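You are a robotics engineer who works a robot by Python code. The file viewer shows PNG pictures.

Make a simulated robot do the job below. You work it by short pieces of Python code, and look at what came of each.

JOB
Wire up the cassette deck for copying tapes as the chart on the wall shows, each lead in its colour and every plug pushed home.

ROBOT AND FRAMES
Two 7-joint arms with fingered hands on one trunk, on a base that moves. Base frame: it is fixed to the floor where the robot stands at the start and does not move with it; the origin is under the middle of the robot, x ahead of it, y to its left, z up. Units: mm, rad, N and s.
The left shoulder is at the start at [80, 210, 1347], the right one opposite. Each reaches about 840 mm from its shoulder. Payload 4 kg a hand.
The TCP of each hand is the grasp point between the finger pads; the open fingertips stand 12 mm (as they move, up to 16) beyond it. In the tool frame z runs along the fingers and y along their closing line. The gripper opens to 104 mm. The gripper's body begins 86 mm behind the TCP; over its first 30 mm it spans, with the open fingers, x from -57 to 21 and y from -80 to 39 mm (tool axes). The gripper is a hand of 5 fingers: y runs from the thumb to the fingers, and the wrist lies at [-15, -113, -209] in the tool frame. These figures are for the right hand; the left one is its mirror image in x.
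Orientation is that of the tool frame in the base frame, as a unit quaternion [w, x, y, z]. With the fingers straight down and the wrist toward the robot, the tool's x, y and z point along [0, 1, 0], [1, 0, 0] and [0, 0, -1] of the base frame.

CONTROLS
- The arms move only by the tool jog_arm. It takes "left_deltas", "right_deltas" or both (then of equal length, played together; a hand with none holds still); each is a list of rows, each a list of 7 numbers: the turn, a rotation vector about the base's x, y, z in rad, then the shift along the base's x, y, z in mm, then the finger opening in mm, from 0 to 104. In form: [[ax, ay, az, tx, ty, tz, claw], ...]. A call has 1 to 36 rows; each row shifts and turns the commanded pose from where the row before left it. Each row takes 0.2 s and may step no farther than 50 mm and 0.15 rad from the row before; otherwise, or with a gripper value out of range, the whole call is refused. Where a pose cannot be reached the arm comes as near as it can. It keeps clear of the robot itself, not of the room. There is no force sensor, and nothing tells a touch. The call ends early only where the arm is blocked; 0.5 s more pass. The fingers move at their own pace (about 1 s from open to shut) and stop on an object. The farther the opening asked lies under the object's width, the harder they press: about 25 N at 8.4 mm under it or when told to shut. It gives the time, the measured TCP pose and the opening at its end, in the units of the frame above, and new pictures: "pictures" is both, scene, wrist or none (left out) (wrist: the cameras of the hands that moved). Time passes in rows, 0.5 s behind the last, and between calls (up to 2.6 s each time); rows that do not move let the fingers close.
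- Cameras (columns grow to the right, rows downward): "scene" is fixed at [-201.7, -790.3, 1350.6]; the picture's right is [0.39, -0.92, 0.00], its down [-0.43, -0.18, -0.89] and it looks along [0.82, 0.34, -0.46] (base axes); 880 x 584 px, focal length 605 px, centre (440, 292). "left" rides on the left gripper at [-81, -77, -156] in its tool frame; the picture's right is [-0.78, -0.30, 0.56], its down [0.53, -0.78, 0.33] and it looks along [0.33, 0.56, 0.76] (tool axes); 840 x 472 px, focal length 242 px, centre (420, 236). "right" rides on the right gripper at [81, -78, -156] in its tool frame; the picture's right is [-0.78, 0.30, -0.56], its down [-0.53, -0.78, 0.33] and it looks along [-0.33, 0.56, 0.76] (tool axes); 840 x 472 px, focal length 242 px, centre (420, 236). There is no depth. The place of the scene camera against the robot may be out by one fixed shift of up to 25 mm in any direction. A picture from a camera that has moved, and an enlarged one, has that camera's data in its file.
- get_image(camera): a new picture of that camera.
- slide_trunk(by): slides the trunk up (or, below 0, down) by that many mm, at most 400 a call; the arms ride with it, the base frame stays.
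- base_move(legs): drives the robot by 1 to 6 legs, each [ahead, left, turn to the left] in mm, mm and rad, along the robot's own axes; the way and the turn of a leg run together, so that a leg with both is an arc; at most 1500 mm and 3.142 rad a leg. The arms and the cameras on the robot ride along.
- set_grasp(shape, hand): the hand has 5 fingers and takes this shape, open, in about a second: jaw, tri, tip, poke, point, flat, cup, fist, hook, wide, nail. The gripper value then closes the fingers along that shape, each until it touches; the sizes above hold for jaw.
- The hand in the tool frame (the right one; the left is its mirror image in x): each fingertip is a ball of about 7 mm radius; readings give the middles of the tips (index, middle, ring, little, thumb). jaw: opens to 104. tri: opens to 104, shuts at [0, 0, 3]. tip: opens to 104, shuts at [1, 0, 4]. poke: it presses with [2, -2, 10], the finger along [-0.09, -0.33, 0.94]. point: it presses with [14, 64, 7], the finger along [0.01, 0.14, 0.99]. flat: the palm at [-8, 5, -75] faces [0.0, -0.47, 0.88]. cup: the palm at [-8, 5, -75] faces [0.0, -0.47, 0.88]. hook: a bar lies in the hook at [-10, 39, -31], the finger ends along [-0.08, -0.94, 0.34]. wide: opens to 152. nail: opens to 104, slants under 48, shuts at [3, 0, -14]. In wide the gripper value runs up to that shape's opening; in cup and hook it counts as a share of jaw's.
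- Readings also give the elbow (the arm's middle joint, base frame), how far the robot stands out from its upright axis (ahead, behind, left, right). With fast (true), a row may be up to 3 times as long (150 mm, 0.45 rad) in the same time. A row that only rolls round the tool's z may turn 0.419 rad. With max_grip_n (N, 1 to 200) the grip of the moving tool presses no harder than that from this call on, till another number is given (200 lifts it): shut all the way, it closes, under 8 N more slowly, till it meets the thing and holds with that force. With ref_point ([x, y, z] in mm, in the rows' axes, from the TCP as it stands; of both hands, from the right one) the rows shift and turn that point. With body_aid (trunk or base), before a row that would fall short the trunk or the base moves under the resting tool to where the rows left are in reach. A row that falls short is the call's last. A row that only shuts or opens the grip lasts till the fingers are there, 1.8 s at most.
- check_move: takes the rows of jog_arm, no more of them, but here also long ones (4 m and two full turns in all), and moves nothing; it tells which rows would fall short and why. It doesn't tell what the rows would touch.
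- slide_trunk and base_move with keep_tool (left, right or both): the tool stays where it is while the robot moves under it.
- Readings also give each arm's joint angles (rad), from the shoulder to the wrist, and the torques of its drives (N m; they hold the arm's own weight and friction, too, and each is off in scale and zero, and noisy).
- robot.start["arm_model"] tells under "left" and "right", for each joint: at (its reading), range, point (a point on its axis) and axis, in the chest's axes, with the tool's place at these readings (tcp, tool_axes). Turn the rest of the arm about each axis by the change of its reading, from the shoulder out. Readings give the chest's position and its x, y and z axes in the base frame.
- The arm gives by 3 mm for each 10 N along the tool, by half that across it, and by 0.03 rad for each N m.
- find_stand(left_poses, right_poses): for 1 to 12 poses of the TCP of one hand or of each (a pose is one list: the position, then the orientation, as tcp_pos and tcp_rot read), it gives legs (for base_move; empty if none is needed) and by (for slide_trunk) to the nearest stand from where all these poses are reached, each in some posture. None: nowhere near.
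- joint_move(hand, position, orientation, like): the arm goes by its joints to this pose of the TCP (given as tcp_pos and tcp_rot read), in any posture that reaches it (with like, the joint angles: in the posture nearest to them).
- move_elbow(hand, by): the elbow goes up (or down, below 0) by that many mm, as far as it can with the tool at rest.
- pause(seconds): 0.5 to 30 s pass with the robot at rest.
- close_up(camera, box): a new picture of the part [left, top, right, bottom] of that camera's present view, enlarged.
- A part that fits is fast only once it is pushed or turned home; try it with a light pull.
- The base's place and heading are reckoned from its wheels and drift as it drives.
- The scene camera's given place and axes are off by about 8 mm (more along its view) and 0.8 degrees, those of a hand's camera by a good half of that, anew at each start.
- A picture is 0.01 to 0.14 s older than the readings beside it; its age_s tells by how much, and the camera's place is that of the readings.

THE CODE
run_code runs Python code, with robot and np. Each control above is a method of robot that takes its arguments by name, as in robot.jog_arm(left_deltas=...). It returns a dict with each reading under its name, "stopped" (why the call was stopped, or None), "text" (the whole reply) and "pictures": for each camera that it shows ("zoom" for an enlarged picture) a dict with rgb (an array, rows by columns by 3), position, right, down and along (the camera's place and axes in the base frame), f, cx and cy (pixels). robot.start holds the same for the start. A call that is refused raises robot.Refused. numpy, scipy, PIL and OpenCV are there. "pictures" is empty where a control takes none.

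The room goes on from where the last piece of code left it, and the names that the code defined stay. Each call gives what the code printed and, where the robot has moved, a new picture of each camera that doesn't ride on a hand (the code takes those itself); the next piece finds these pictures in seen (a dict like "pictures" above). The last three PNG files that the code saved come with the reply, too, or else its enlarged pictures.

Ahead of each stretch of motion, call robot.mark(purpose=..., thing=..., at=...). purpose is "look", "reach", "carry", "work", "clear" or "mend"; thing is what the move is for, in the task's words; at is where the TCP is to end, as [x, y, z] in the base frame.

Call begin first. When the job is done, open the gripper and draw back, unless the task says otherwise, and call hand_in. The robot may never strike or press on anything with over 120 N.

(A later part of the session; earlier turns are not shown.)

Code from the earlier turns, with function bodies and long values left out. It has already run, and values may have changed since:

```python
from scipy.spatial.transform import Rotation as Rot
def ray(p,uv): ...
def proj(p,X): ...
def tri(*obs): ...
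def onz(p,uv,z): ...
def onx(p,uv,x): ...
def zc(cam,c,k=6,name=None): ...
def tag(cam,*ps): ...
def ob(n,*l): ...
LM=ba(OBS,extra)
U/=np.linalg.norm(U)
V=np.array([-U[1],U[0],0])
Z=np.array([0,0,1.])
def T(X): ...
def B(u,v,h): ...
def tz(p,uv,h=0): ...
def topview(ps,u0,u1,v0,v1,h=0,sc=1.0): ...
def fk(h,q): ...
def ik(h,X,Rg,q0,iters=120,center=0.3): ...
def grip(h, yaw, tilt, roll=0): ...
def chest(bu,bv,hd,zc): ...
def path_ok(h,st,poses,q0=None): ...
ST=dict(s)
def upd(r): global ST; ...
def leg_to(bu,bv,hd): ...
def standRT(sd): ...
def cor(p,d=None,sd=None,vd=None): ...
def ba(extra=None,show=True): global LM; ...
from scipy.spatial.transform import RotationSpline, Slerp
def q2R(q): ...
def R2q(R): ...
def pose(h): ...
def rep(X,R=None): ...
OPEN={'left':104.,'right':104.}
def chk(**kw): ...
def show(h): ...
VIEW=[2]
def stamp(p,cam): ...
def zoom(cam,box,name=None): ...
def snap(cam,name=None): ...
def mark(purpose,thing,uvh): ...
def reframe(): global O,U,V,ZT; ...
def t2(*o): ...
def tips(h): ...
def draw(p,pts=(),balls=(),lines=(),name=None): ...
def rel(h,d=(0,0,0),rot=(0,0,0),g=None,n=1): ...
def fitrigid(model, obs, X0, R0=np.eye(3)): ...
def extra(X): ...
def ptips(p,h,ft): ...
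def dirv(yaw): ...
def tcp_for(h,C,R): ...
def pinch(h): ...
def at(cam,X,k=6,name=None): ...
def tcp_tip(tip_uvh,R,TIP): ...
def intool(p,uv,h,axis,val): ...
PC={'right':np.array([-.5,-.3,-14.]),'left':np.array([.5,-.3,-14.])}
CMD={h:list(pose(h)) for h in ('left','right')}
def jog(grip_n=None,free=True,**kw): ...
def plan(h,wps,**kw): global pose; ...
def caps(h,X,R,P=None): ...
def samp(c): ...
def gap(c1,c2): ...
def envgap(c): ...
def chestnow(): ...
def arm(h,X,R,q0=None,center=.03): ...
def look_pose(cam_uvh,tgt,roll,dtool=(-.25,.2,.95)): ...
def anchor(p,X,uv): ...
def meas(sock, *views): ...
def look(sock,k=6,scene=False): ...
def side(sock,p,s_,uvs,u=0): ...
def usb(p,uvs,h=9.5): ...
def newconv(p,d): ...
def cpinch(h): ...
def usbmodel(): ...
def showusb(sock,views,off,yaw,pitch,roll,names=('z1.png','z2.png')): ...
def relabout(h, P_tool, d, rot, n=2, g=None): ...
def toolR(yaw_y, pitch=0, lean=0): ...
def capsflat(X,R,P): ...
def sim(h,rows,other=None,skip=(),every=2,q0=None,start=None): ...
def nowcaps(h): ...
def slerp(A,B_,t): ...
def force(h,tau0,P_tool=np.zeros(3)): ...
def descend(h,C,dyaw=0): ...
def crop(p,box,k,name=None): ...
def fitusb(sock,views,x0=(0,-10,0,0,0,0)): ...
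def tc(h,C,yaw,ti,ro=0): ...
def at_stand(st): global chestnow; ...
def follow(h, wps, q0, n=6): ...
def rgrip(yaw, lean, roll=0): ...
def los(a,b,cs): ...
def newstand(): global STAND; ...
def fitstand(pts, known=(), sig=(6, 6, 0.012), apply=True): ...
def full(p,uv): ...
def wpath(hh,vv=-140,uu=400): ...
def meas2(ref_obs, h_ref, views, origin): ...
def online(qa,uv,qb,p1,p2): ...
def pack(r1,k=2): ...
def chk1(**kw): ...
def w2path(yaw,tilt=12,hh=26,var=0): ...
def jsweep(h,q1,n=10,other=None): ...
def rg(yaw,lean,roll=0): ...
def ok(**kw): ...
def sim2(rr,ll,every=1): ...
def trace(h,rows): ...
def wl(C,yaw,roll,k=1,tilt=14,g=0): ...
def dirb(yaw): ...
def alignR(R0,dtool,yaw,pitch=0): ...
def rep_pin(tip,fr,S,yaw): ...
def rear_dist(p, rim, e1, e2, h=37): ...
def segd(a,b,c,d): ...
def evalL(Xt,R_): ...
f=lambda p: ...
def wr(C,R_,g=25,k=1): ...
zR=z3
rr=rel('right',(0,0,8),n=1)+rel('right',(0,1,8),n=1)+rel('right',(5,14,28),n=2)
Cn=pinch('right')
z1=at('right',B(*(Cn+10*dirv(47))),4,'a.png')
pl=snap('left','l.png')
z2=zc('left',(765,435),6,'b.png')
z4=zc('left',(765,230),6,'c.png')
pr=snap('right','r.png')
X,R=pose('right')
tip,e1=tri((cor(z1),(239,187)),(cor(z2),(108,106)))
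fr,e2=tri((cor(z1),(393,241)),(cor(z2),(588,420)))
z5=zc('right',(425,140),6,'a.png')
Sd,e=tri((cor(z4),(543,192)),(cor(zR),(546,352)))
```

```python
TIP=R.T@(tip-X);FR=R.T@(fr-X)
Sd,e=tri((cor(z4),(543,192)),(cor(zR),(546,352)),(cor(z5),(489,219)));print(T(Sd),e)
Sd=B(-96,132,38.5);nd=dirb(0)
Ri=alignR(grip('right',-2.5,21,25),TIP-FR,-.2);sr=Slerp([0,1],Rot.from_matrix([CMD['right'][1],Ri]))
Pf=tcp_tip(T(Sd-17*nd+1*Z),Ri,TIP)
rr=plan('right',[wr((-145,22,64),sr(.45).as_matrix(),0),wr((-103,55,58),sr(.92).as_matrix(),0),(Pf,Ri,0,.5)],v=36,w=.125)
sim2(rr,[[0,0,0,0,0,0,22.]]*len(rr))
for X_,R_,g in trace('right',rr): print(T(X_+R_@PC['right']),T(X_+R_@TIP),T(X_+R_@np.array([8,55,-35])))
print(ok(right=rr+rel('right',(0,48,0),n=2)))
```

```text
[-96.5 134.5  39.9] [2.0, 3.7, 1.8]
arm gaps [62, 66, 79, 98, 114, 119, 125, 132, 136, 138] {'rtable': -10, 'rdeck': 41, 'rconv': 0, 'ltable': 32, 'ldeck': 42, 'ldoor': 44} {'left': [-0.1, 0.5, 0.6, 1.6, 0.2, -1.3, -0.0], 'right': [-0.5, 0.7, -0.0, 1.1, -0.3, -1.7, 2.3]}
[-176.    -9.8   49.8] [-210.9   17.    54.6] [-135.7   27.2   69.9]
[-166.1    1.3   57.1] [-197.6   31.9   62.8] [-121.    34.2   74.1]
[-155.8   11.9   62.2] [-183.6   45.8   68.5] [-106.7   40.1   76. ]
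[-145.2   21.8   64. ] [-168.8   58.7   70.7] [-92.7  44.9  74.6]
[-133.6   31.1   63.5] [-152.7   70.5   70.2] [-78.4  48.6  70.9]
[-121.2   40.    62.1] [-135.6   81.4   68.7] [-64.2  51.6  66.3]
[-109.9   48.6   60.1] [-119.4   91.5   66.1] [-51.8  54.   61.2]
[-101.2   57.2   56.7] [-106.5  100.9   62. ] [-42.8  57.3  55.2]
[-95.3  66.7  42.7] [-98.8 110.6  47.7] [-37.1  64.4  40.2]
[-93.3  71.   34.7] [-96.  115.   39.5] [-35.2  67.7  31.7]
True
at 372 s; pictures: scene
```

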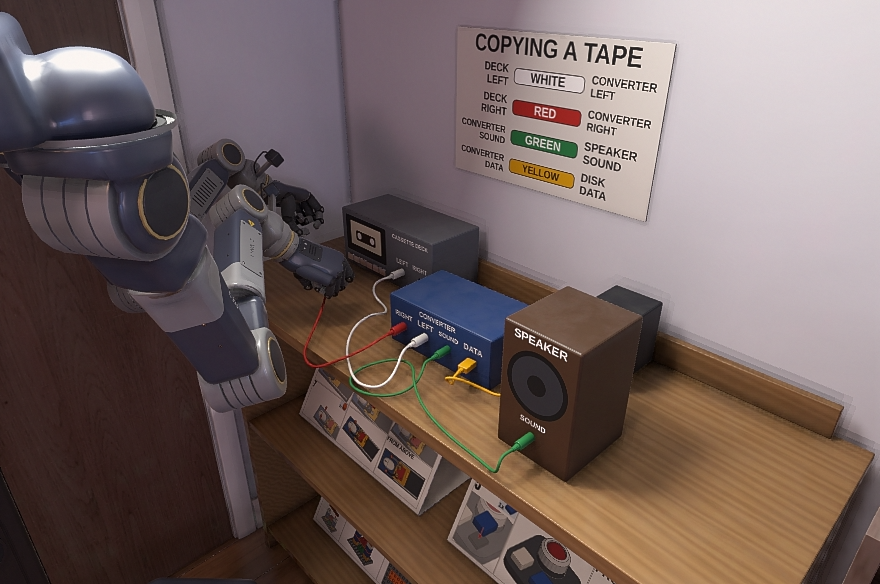

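```python
if ok(right=rr):
    mark('carry','red lead plug (deck end)',Pf);r=jog(right=rr);VIEW[0]+=1
print(pinch('right'),ST['right_gripper_width'])
pr=snap('right','r.png');z1=at('right',Sd-22*nd,4,'a.png');z2=zc('left',(792,238),6,'b.png')
```

```text
right tcp [-98.3  76.3  22.4] w 8.4 q [-0.5, 0.74, -0.06, 1.1, -0.31, -1.74, 2.28] elbow [  23.3 -255.9  145.1]
  err [ 1.5  1.1 -0.2] [ 0.1  0.  -0.2] tau [-0.23, 13.56, -0.09, 4.71, -0.57, 0.06, -0.03] t 373.9
[-91.8  72.1  34.5] 8.4
at 374 s; pictures: scene, r.png, a.png, b.png
```

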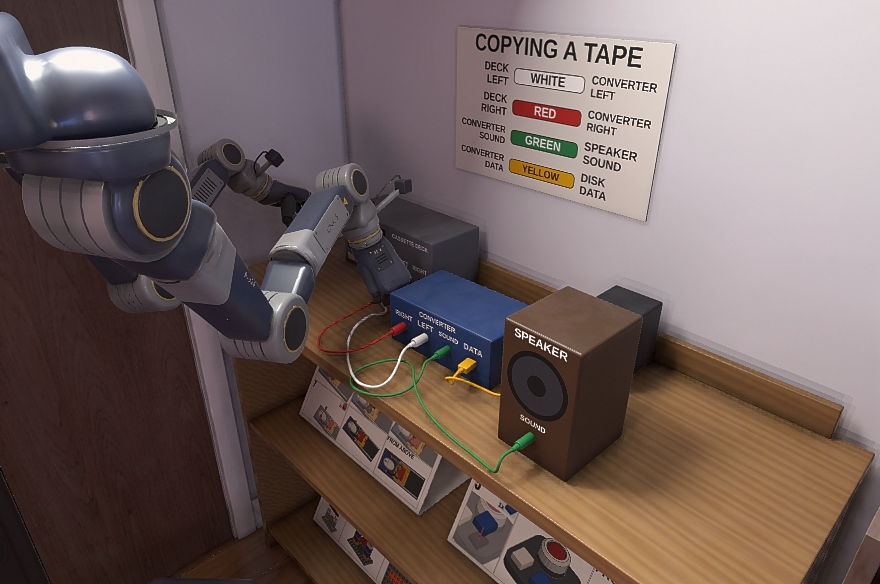

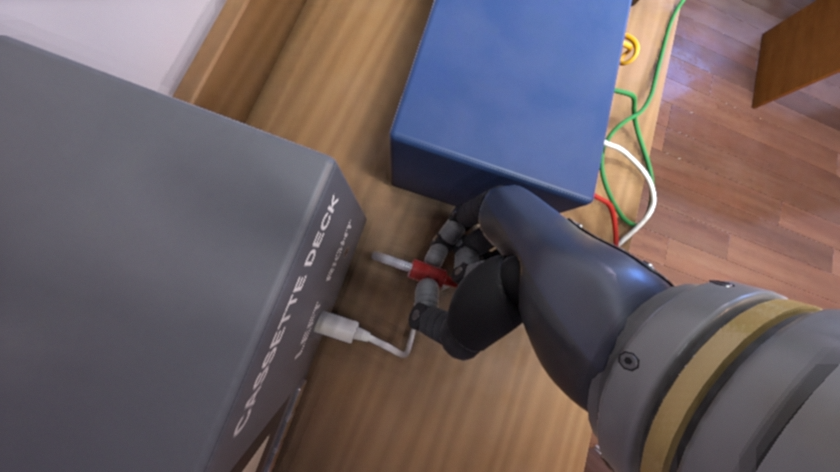

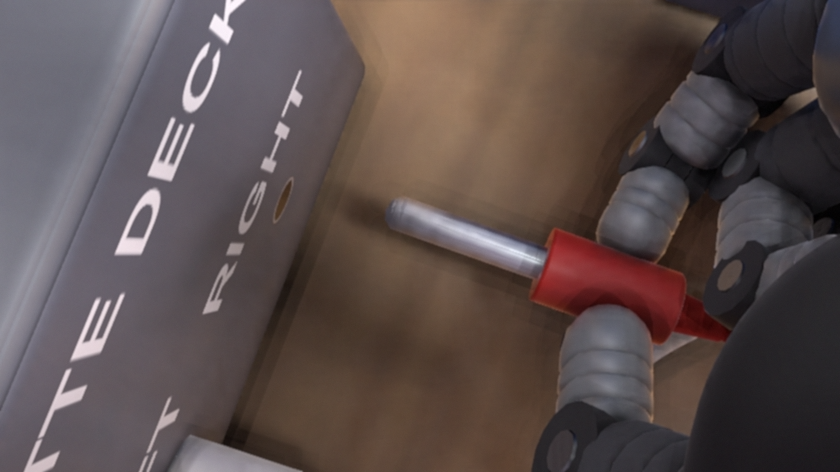

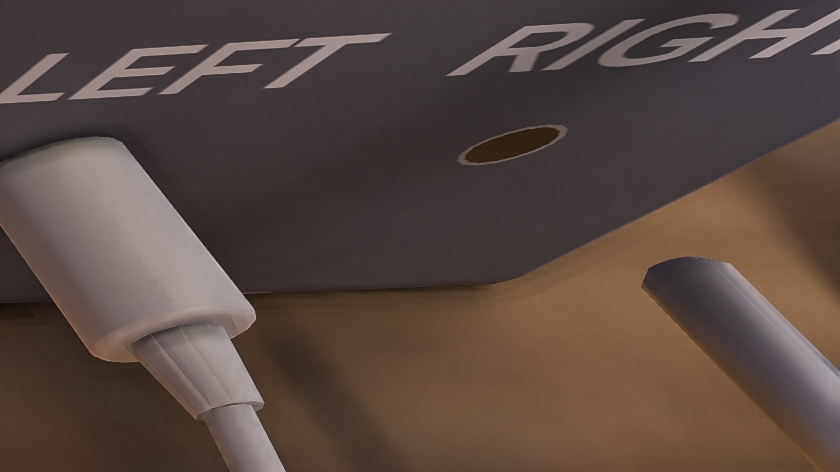

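```python
S2,e=tri((cor(z1),(283,200)),(cor(z2),(513,145)));print(T(S2),e)
qa,sa=anchor(z1,S2,(283,200));qb,sb=anchor(z2,S2,(513,145))
tip,e=tri((qa,(388,212)),(qb,(678,266)));fr=online(qa,(543,265),qb,(687,275),(808,400))
rep_pin(tip,fr,S2,-.2);print(e,sa,sb)
X,R=pose('right');print(R.T@(tip-X),R.T@(fr-X),TIP,FR)
print('face yaw own cam',[tz(pr,uv,0).round(1) for uv in [(365,219),(305,378)]],[tz(pr,uv,120).round(1) for uv in [(332,160),(200,470)]])
```

```text
[-97.5 133.4  40. ] [1.4, 1.4]
tip: right 4.2 along -18.2 up -0.2 len 29.3 yaw 0.2 pitch 1.8
[0.3, 0.3] 1.4 1.4
[42.5 -4.8 -3. ] [ 14.9  -2.8 -12.6] [43.1 -5.6 -1.9] [ 15.8  -4.3 -12.1]
face yaw own cam [array([-65.5, 137.6,   0. ]), array([-203.9,  136.2,    0. ])] [array([-64.2, 138.2, 120. ]), array([-180.2,  138. ,  120. ])]
at 374 s; pictures: none, as the robot has not moved
```

```python
TIP=R.T@(tip-X);FR=R.T@(fr-X)
e_=X-CMD['right'][0];print('pose-cmd',e_@U,e_@V,e_[2])
rr=relabout('right',TIP,(-3.8,14,.2),(-1.8,0,0),n=3)
if ok(right=rr):
    mark('work','red lead plug into deck RIGHT',T(X)+[-4,14,0]);r=jog(right=rr);VIEW[0]+=1
tauR=np.array(ST['right_joint torques'])
X,R=pose('right');rep_pin(X+R@TIP,X+R@FR,S2,0)
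z1=at('right',S2-14*nd,5,'a.png');z2=zc('left',(792,238),6,'b.png')
```

```text
pose-cmd 1.1259695299703434 0.8550066663198898 -0.1314036230938882
right tcp [-102.2   89.6   24.8] w 8.4 q [-0.5, 0.82, -0.05, 1.0, -0.3, -1.73, 2.27] elbow [  19.7 -239.2  163.9]
  err [1.  0.7 0.8] [-0.1 -0.2 -0. ] tau [-0.35, 14.01, -0.05, 4.82, -0.57, 0.09, 0.02] t 375.0
tip: right 0.1 along -4.3 up 0.8 len 29.3 yaw 0.3 pitch -0.2
at 375 s; pictures: scene, a.png, b.png
```

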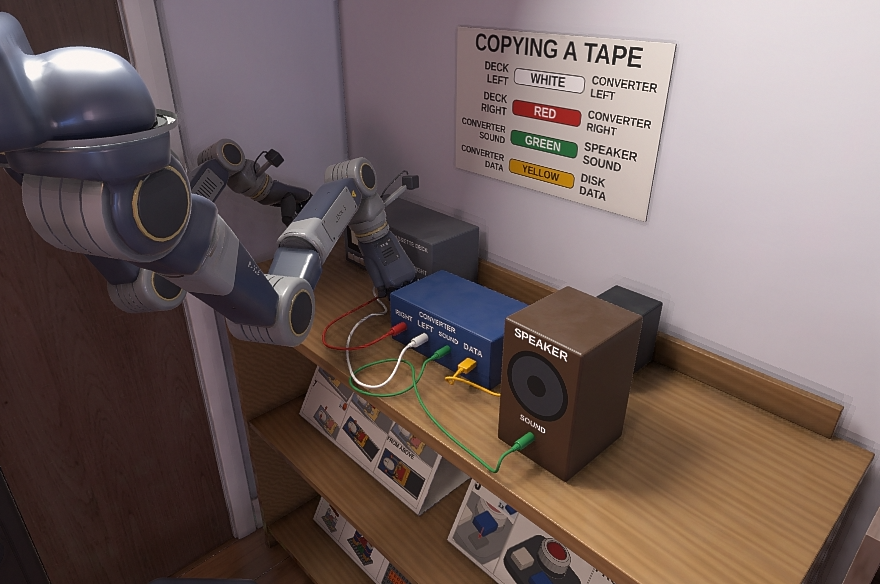

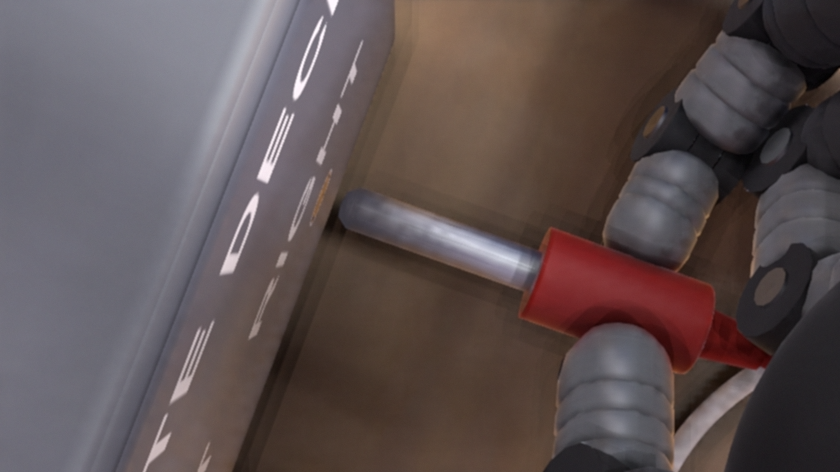

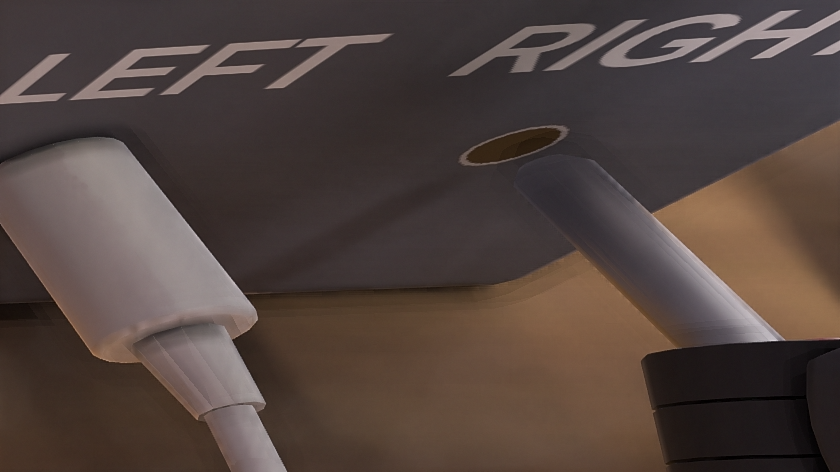

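```python
qa,sa=anchor(z1,S2,(322,198));qb,sb=anchor(z2,S2,(514,145))
tip=online(qa,(339,207),qb,(556,175),(725,340));fr=online(qa,(535,272),qb,(556,175),(725,340))
rep_pin(tip,fr,S2,0.2);print(sa,sb,tri((qa,(339,207)),(qb,(548,167)))[1])
```

```text
tip: right -0.4 along -2.8 up 1.2 len 29.6 yaw 0.9 pitch 0.5
1.1 1.4 [0.7, 0.7]
at 375 s; pictures: none, as the robot has not moved
```

```python
X,R=pose('right');TIP=R.T@(tip-X);FR=R.T@(fr-X)
rr=rel('right',(.25,1.5,-.9),n=1)+rel('right',(0,10.5,0),n=3)
if ok(right=rr):
    mark('work','red lead plug into deck RIGHT',T(X)+[0,12,-1]);r=jog(right=rr,free=False);VIEW[0]+=1
X,R=pose('right');rep_pin(X+R@TIP,X+R@FR,S2,0);print(force('right',tauR))
z1=at('right',S2-14*nd,5,'a.png');z2=zc('left',(792,238),6,'b.png')
```

```text
right tcp [-102.9  101.5   22.7] w 8.4 q [-0.49, 0.85, -0.04, 0.93, -0.3, -1.7, 2.27] elbow [  14.3 -234.   166.6]
  err [-0.2  0.4 -0.6] [-0.1 -0.1 -0. ] tau [-0.21, 14.29, -0.08, 4.62, -0.55, 0.02, 0.01] t 376.0
tip: right -1.1 along 9.1 up -0.9 len 29.6 yaw 0.9 pitch 0.5
[ 0.1 -0.2  0.2]
at 376 s; pictures: scene, a.png, b.png
```

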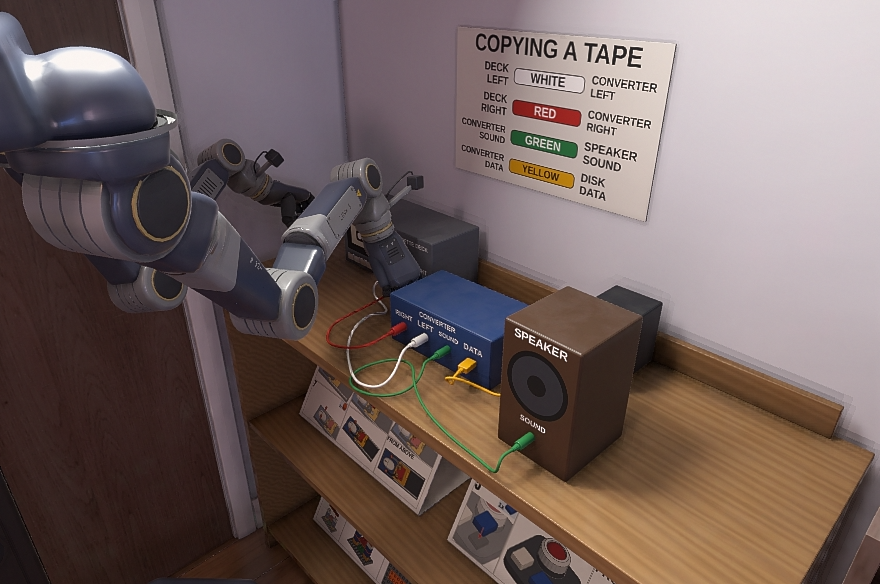

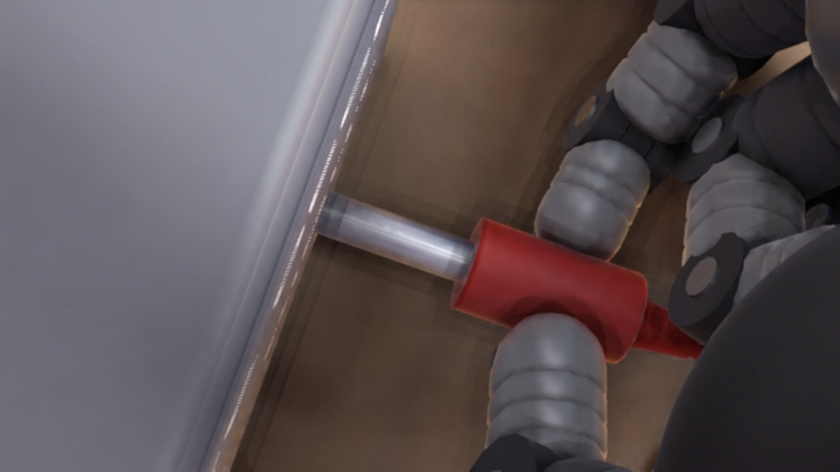

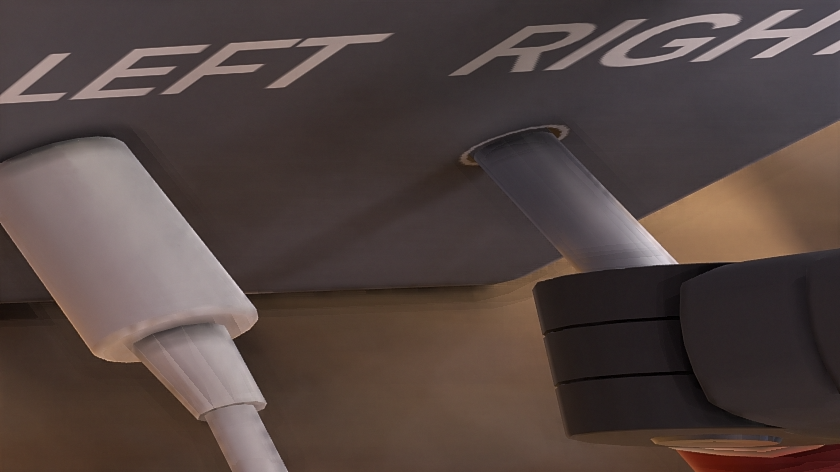

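```python
rr=rel('right',(.4,2,.4),n=1)+rel('right',(0,12,0),n=3)
if ok(right=rr):
    mark('work','red lead plug into deck RIGHT',T(X)+[0,14,0]);r=jog(right=rr,grip_n=25,free=False);VIEW[0]+=1
X,R=pose('right');rep_pin(X+R@TIP,X+R@FR,S2,0);print(force('right',tauR),ST['right_gripper_width'])
z1=at('right',S2-14*nd-15*U,4,'a.png');z2=zc('left',(765,235),4,'b.png');z3=zc('scene',(380,315),4,'c.png')
```

```text
right tcp [-102.5  113.2   23.7] w 7.4 q [-0.48, 0.89, -0.04, 0.86, -0.3, -1.66, 2.26] elbow [  10.9 -221.3  174.7]
  err [-0.2 -1.9  0. ] [-0.2 -0.1  0. ] tau [1.45, 16.27, 0.01, 5.17, -1.35, 0.96, 0.19] t 377.3
tip: right -0.8 along 20.8 up 0.0 len 29.6 yaw 1.0 pitch 0.4
[1.2 5.  0.7] 7.4
at 377 s; pictures: scene, a.png, b.png, c.png
```

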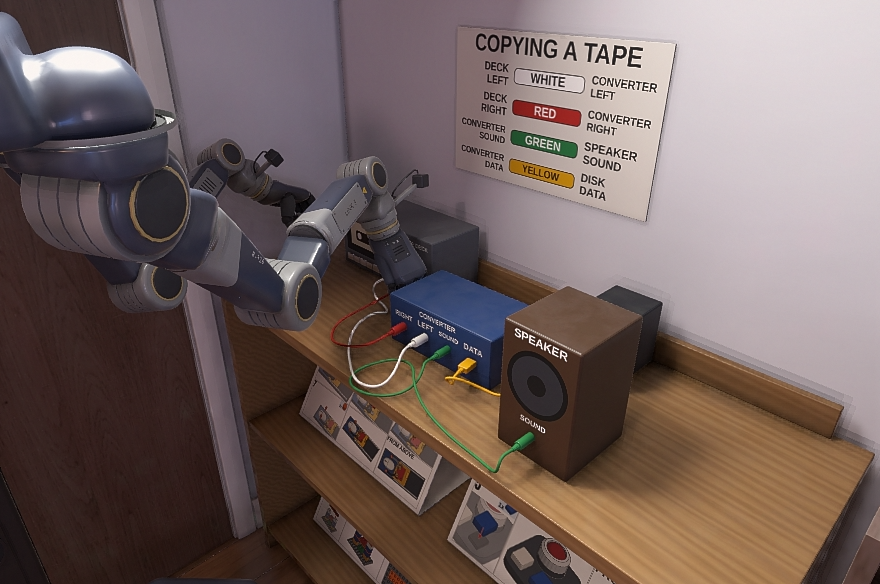

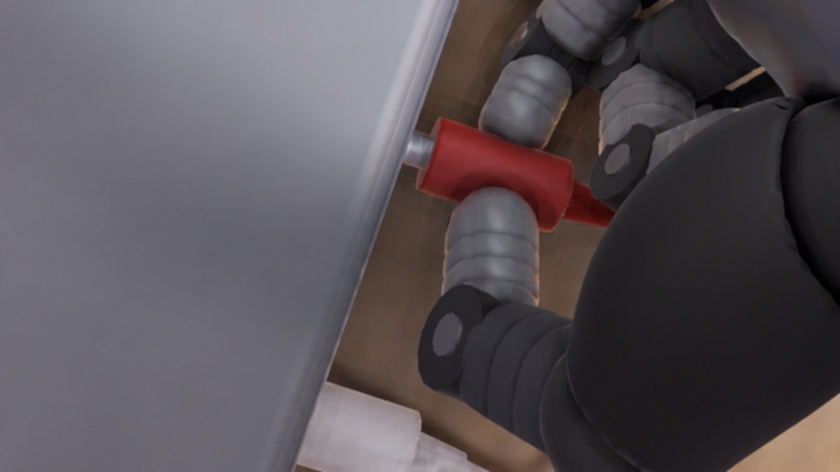

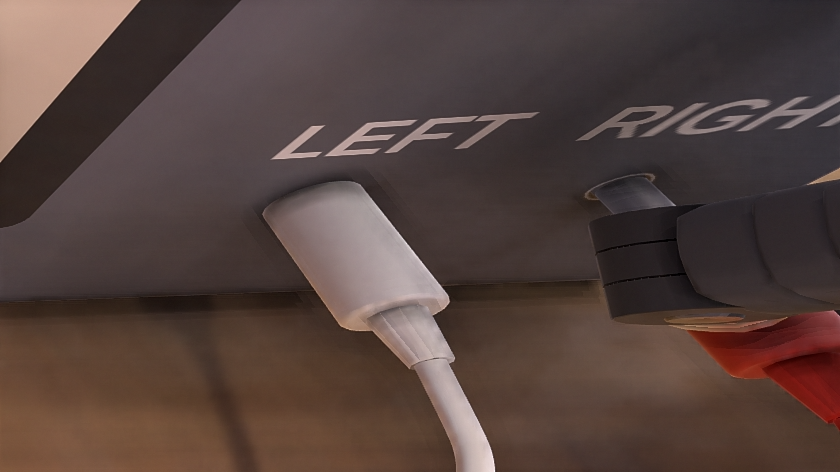

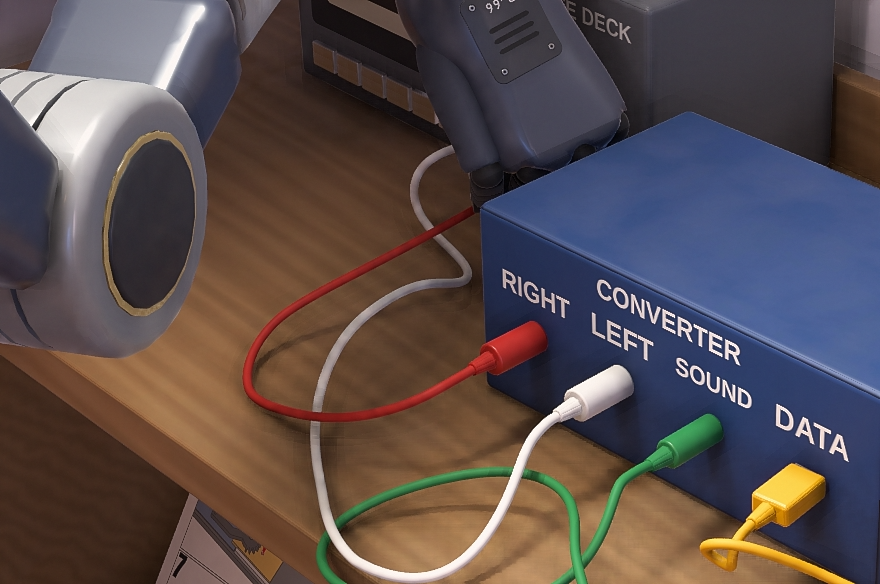

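```python
rr=rel('right',(0,12.5,0),n=3)
if ok(right=rr):
    mark('work','red lead plug into deck RIGHT',T(X)+[0,12.5,0]);r=jog(right=rr,free=False);VIEW[0]+=1
X,R=pose('right');rep_pin(X+R@TIP,X+R@FR,S2,0);print(force('right',tauR),ST['right_gripper_width'])
z1=at('right',S2-20*nd-22*U,4,'a.png');z2=zc('left',(765,235),4,'b.png')
```

```text
right tcp [-102.6  123.4   23.1] w 7.3 q [-0.47, 0.93, -0.04, 0.78, -0.3, -1.63, 2.26] elbow [   9.9 -214.8  186.5]
  err [-0.3 -4.2 -0.6] [-0.2 -0.1 -0.1] tau [2.19, 17.99, 0.01, 5.64, -1.62, 1.47, 0.23] t 378.3
tip: right -0.8 along 31.1 up -0.6 len 29.6 yaw 0.9 pitch 0.4
[1.3 7.4 1.8] 7.3
at 378 s; pictures: scene, a.png, b.png
```

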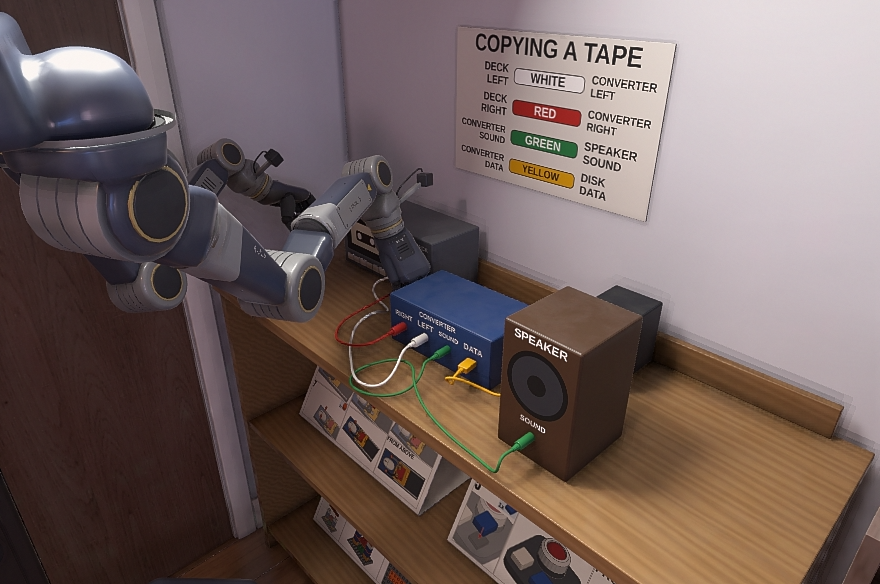

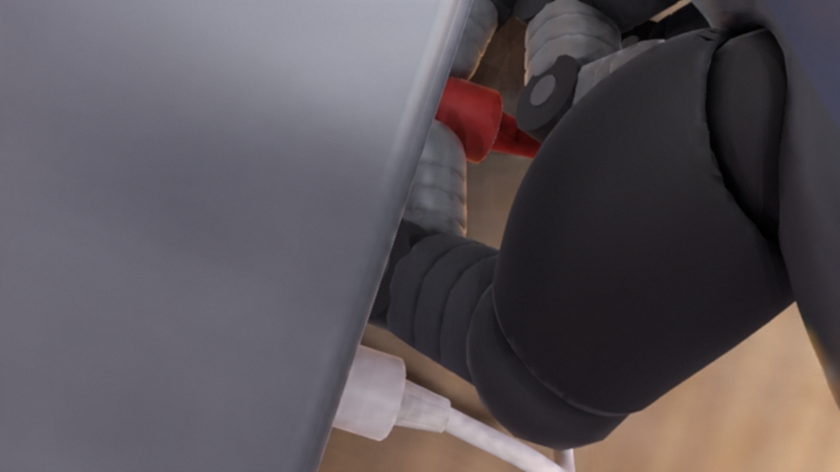

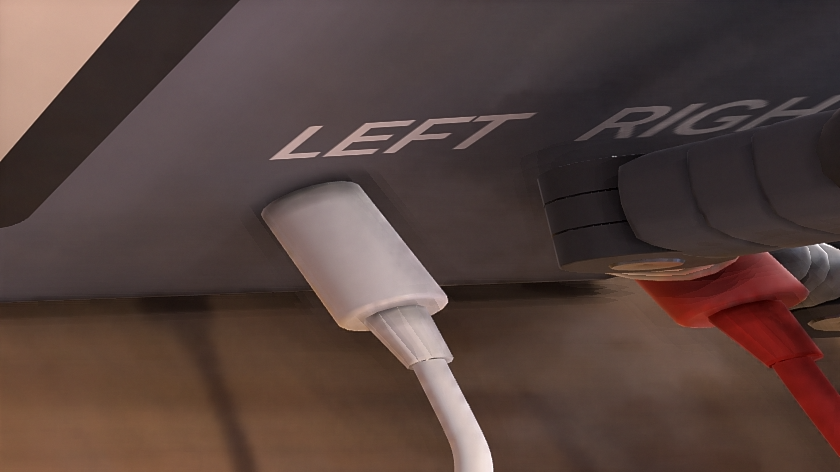

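```python
rr=rel('right',(0,6,0),n=2)
if ok(right=rr):
    mark('work','red lead plug into deck RIGHT',T(X)+[0,6,0]);r=jog(right=rr,free=False);VIEW[0]+=1
X,R=pose('right');rep_pin(X+R@TIP,X+R@FR,S2,0);print(force('right',tauR),ST['right_gripper_width'])
z1=at('right',S2-20*nd-22*U,4,'a.png');z2=zc('left',(765,235),4,'b.png')
```

```text
right tcp [-102.8  126.5   21.3] w 7.5 q [-0.47, 0.95, -0.04, 0.75, -0.3, -1.62, 2.26] elbow [   8.5 -215.   192.8]
  err [-0.5 -7.1 -2.4] [-0.4 -0.2  0. ] tau [3.66, 19.79, -0.09, 6.82, -2.35, 3.0, 0.38] t 379.1
tip: right -1.1 along 34.2 up -2.6 len 29.6 yaw 1.0 pitch 0.2
[ 1.1 15.   1.2] 7.5
at 379 s; pictures: scene, a.png, b.png
```

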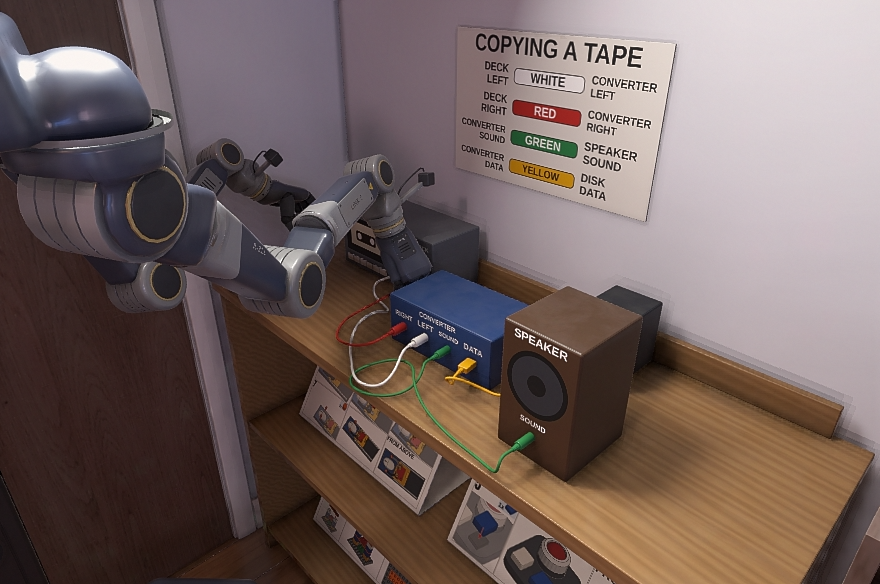

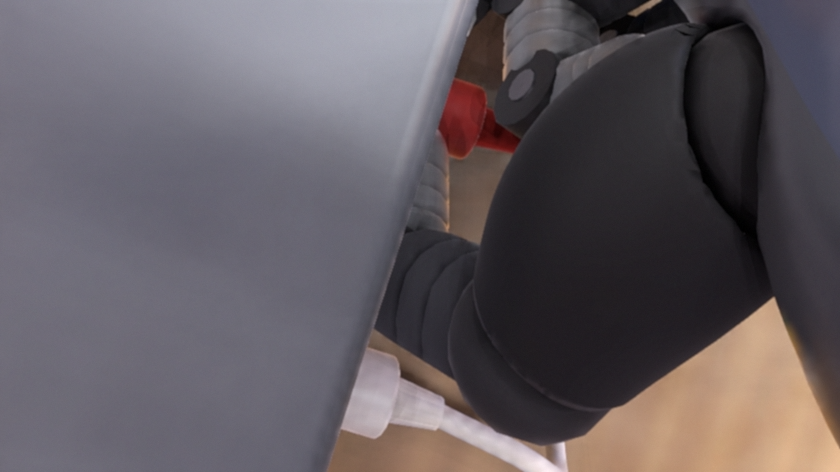

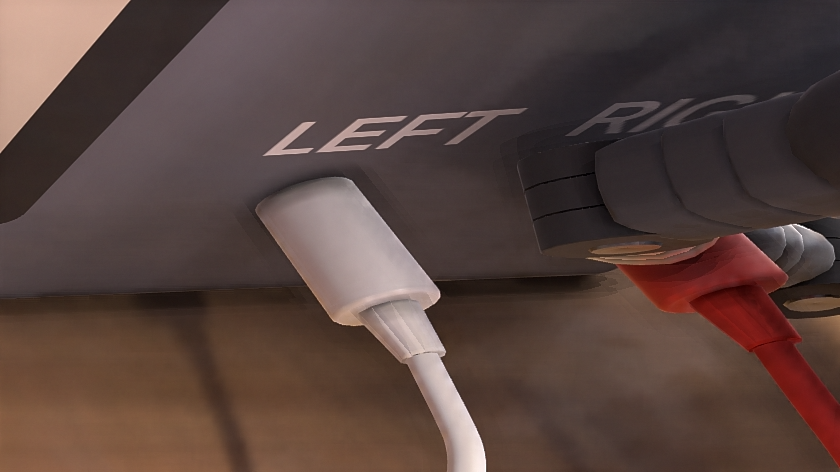

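```python
q=cor(z2)
for h in (40,):
    w=tz(z2,(423,357),h);r_=tz(z2,(776,346),h);print(w,r_,r_-w)
e1,e2=tz(z2,(0,298),0),tz(z2,(590,276),0);print(e1,e2,np.degrees(np.arctan2(*(e2-e1)[[1,0]])))
print('own cam: red',rear_dist(z1,(485,118),(478,0),(328,470),40),'white',rear_dist(z1,(396,398),(478,0),(328,470),40))
```

```text
[-149.2   98.3   40. ] [-98.2  98.6  40. ] [51.   0.3  0. ]
[-182.9  136.4    0. ] [-66.3 136.4   0. ] -0.01697118355401782
own cam: red (np.float64(7.973234078476058), array([-95.8, 108.6,  40. ])) white (np.float64(7.678575373292627), array([-146.9,  108.6,   40. ]))
at 379 s; pictures: none, as the robot has not moved
```

```python
rr=rel('right',(0,-10,0),n=3)
if ok(right=rr):
    mark('work','red lead plug (light pull)',T(CMD['right'][0])+[0,-10,0]);r=jog(right=rr,free=False);VIEW[0]+=1
X,R=pose('right');rep_pin(X+R@TIP,X+R@FR,S2,0);print(force('right',tauR),ST['right_gripper_width'])
z1=at('right',S2-20*nd-22*U,4,'a.png');z2=zc('left',(765,235),4,'b.png')
```

```text
right tcp [-103.1  124.8   22.5] w 6.9 q [-0.47, 0.93, -0.04, 0.8, -0.3, -1.64, 2.26] elbow [   8.5 -215.6  185.1]
  err [-0.8  1.2 -1.2] [-0.1 -0.1 -0. ] tau [-1.57, 15.57, -0.31, 5.41, -0.16, -0.02, -0.04] t 380.2
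tip: right -1.3 along 32.4 up -1.1 len 29.6 yaw 0.9 pitch 0.5
[-1.6 -2.1  2.9] 6.9
at 380 s; pictures: scene, a.png, b.png
```

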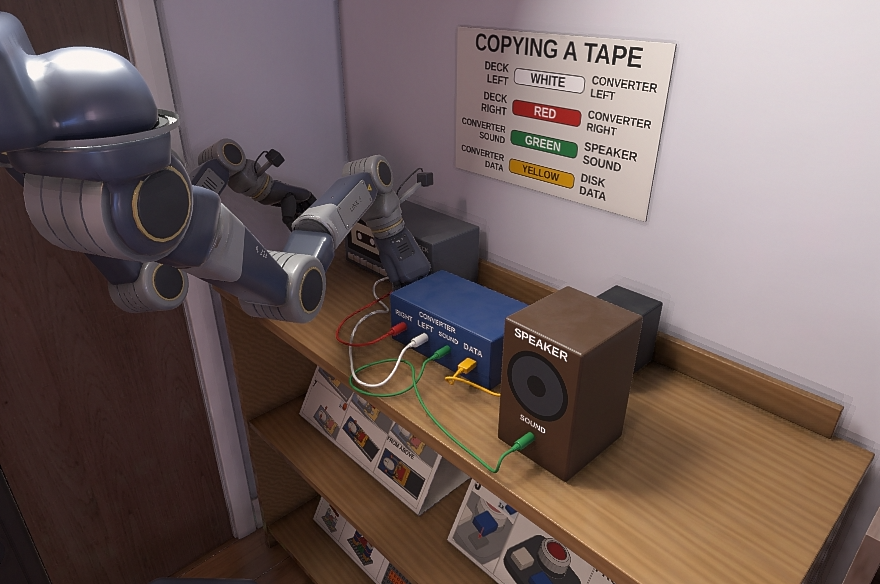

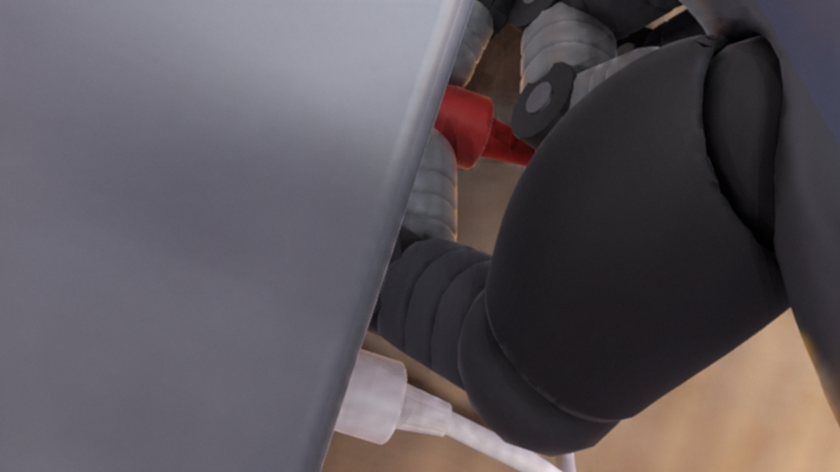

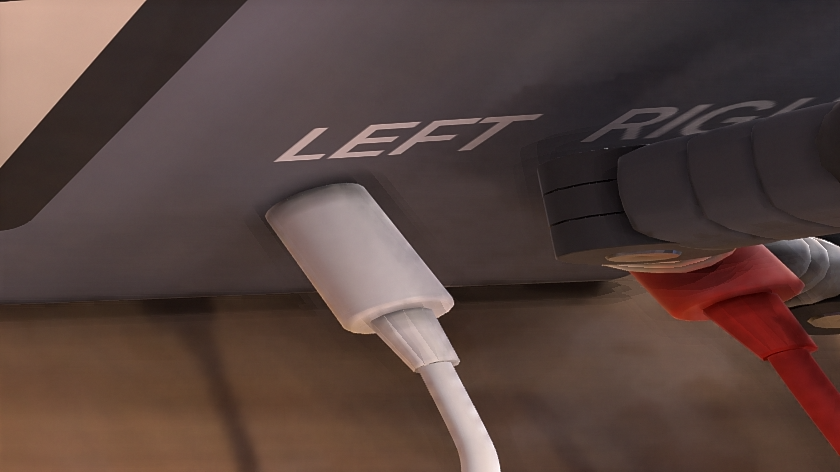

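```python
CMD['right']=[x.copy() for x in pose('right')]
RR=CMD['right'][1];PR=T(CMD['right'][0])
r0=rel('right',(1.5,0,0),g=20,n=1)+rel('right',g=20,n=1)
sav=[x.copy() for x in CMD['right']];CMD['right'][0]=CMD['right'][0]+1.5*U;OPEN['right']=20
rr=r0+plan('right',[(PR+[1.5,-20,2],RR,20,.3),(PR+[6,-24,30],RR,22,.45),(PR+[8,-25,60],RR,24,.7)],v=42)
CMD['right']=sav;OPEN['right']=0
for X_,R_,g in trace('right',rr): print(T(X_+R_@PC['right']),T(X_+R_@np.array([8,53,-35])),g)
```

```text
[-95.2 121.   34.8] [-38.8 117.7  32.9] 20.0
[-95.2 121.   34.8] [-38.8 117.7  32.9] 20.0
[-95.7 113.6  34.9] [-39.4 110.3  33.1] 20.0
[-95.7 103.5  36. ] [-39.4 100.1  34.1] 20.0
[-93.9  99.1  41.5] [-37.5  95.8  39.6] 20.306776386860914
[-91.2  97.3  60.1] [-34.8  94.   58.2] 21.670704037255227
[-89.3  96.2  82.5] [-33.   92.9  80.6] 23.190139007337173
[-88.7  96.   94.8] [-32.3  92.7  92.9] 24.0
at 380 s; pictures: none, as the robot has not moved
```

```python
sav=[x.copy() for x in CMD['right']];CMD['right'][0]=CMD['right'][0]+1.2*U;OPEN['right']=20
r0=rel('right',(1.2,0,0),g=20,n=1)+rel('right',g=20,n=1)
rr=r0+plan('right',[(PR+[1.2,-23,1],RR,20,.3),(PR+[1,-27,28],RR,20,.45),(PR+[0,-28,62],RR,22,.7)],v=42)
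CMD['right']=sav;OPEN['right']=0
if ok(right=rr):
    mark('clear','red lead plug (deck end)',PR+[0,-28,62]);r=jog(right=rr);VIEW[0]+=1
pr=snap('right','r.png');z1=at('right',S2-15*nd-25*U,5,'a.png');z2=zc('left',(765,235),4,'b.png')
```

```text
right tcp [-103.1   95.6   85.4] w 22.1 q [-0.49, 0.92, -0.04, 1.03, -0.31, -1.86, 2.22] elbow [   8.  -218.6  184.5]
  err [-0.  -1.1  0.9] [0. 0. 0.] tau [-0.16, 14.88, -0.04, 3.88, -0.46, 0.11, -0.01] t 382.2
at 382 s; pictures: scene, r.png, a.png, b.png
```

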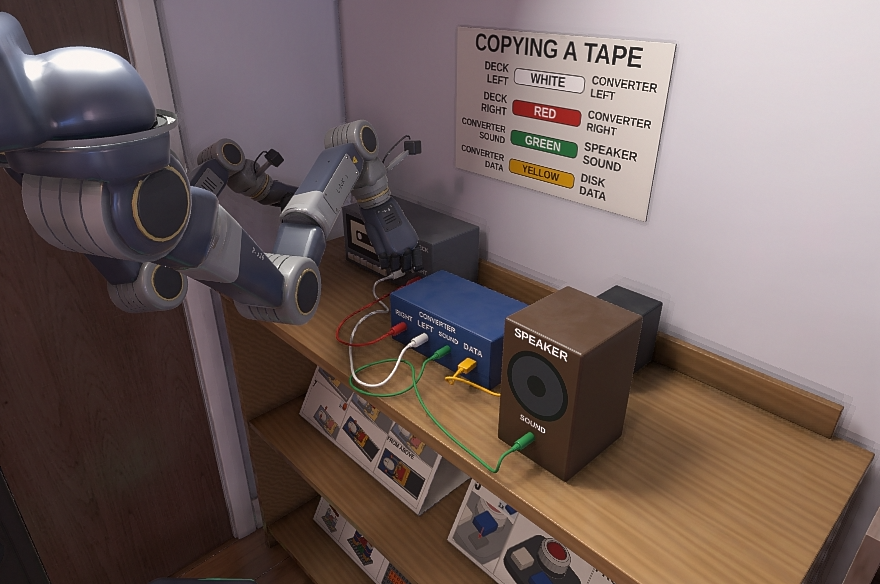

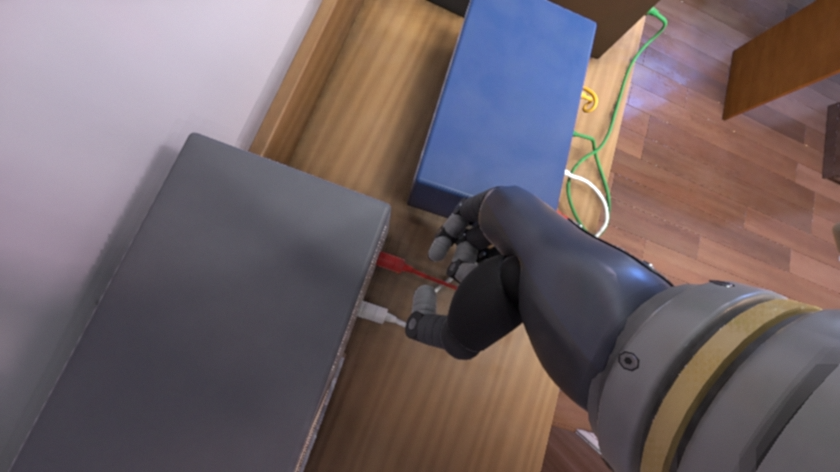

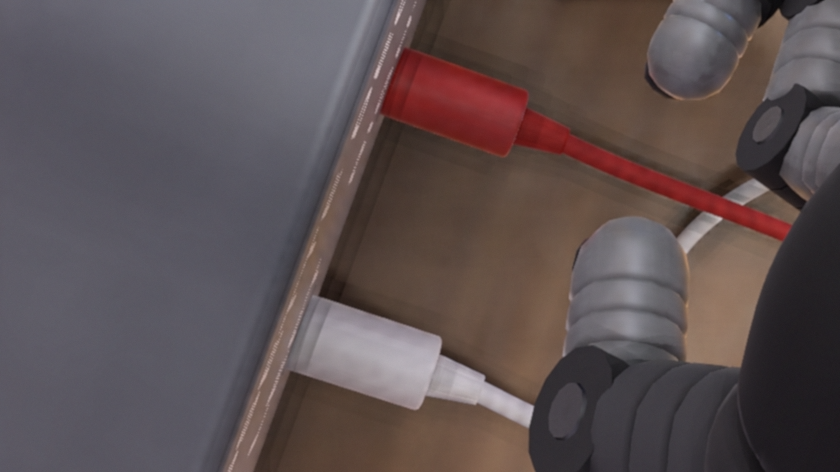

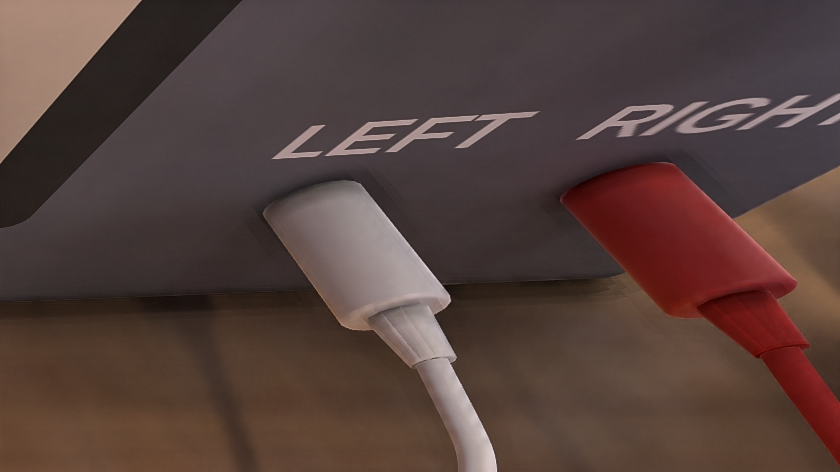

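```python
cwR=np.array([[-.78,.30,-.56],[-.53,-.78,.33],[-.33,.56,.76]])
def viewR(C_,R_,P):
    X_=B(*tcp_for('right',C_,R_));c=X_+R_@np.array([81,-78,-156.]);d=cwR@(R_.T@(B(*P)-c));return T(c).round(),np.array([420+242*d[0]/d[2],236+242*d[1]/d[2]]).round()
print(T(LM['kD']))
for C_,y_,t_,r_ in [((20,95,170),25,20,5),((30,80,170),30,15,10),((40,70,170),40,10,15),((40,60,180),35,5,15)]:
    R_=grip('right',y_,t_,r_);print(C_,viewR(C_,R_,(285,128,40)),viewR(C_,R_,(165,10,40))[1])
    rr=plan('right',[wr((-80,90,140),Slerp([0,1],Rot.from_matrix([CMD['right'][1],R_]))(.2).as_matrix(),30),wr(C_,R_,60)]);sim('right',rr);print(len(rr),ok(right=rr))
```

```text
[283.8 128.5  40. ]
(20, 95, 170) (array([-50.,  92., 337.]), array([497., 182.])) [515. 276.]
gaps {'deck': 21, 'conv': 24} other 1000000000 margin 0.05 q [-0.2, 0.8, -0.24, 1.45, -0.4, -1.88, 1.48] elbow [  79.1 -215.6  158.5]
6 True
(30, 80, 170) (array([-34.,  90., 339.]), array([500., 175.])) [500. 274.]
gaps {'deck': 21, 'conv': 24} other 1000000000 margin 0.03 q [-0.16, 0.82, -0.2, 1.48, -0.3, -1.95, 1.32] elbow [  86.1 -211.4  161.3]
6 True
(40, 70, 170) (array([-23.,  88., 339.]), array([513., 182.])) [488. 281.]
gaps {'deck': 21, 'conv': 23} other 1000000000 margin 0.02 q [-0.19, 0.84, -0.04, 1.48, -0.27, -1.99, 1.02] elbow [  76.3 -209.   165.1]
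8 True
(40, 60, 180) (array([-30.,  93., 344.]), array([492., 170.])) [471. 265.]
gaps {'deck': 21, 'conv': 23} other 1000000000 margin 0.02 q [-0.67, 1.01, 0.67, 1.43, -0.93, -1.86, 0.71] elbow [ -48.  -229.8  208.6]
7 True
at 382 s; pictures: scene
```

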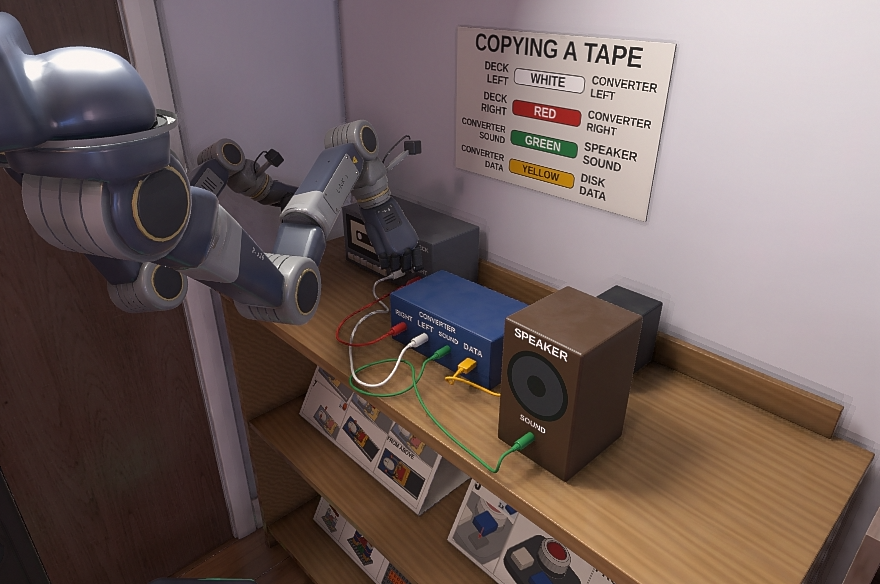

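```python
for C_,y_,t_,r_ in [((20,90,160),15,24,14),((15,85,160),18,24,18),((25,80,165),22,22,20),((10,90,160),10,26,10)]:
    R_=grip('right',y_,t_,r_);print(C_,viewR(C_,R_,(284,128,40)),viewR(C_,R_,(284,95,40))[1])
    rr=plan('right',[wr((-85,90,140),Slerp([0,1],Rot.from_matrix([CMD['right'][1],R_]))(.2).as_matrix(),30),wr(C_,R_,60)]);sim('right',rr);print(len(rr),ok(right=rr))
```

```text
(20, 90, 160) (array([-20.,  95., 336.]), array([491., 136.])) [509. 147.]
gaps {'deck': 21, 'conv': 23} other 1000000000 margin 0.06 q [-0.23, 0.78, -0.15, 1.46, -0.37, -1.9, 1.67] elbow [  72.1 -222.1  154.1]
5 True
(15, 85, 160) (array([-14.,  92., 338.]), array([504., 124.])) [522. 136.]
gaps {'deck': 21, 'conv': 23} other 1000000000 margin 0.06 q [-0.23, 0.77, -0.11, 1.5, -0.3, -1.9, 1.63] elbow [  72.7 -224.4  152.1]
5 True
(25, 80, 165) (array([ -0.,  92., 344.]), array([510., 129.])) [526. 143.]
gaps {'deck': 21, 'conv': 26} other 1000000000 margin 0.05 q [-0.19, 0.78, -0.08, 1.52, -0.23, -1.94, 1.51] elbow [  79.1 -220.3  154.4]
5 True
(10, 90, 160) (array([-40.,  91., 334.]), array([476., 139.])) [494. 148.]
gaps {'deck': 21, 'conv': 23} other 1000000000 margin 0.05 q [-0.28, 0.79, -0.19, 1.42, -0.47, -1.91, 1.8] elbow [  63.5 -223.1  155. ]
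5 True
at 382 s; pictures: scene
```

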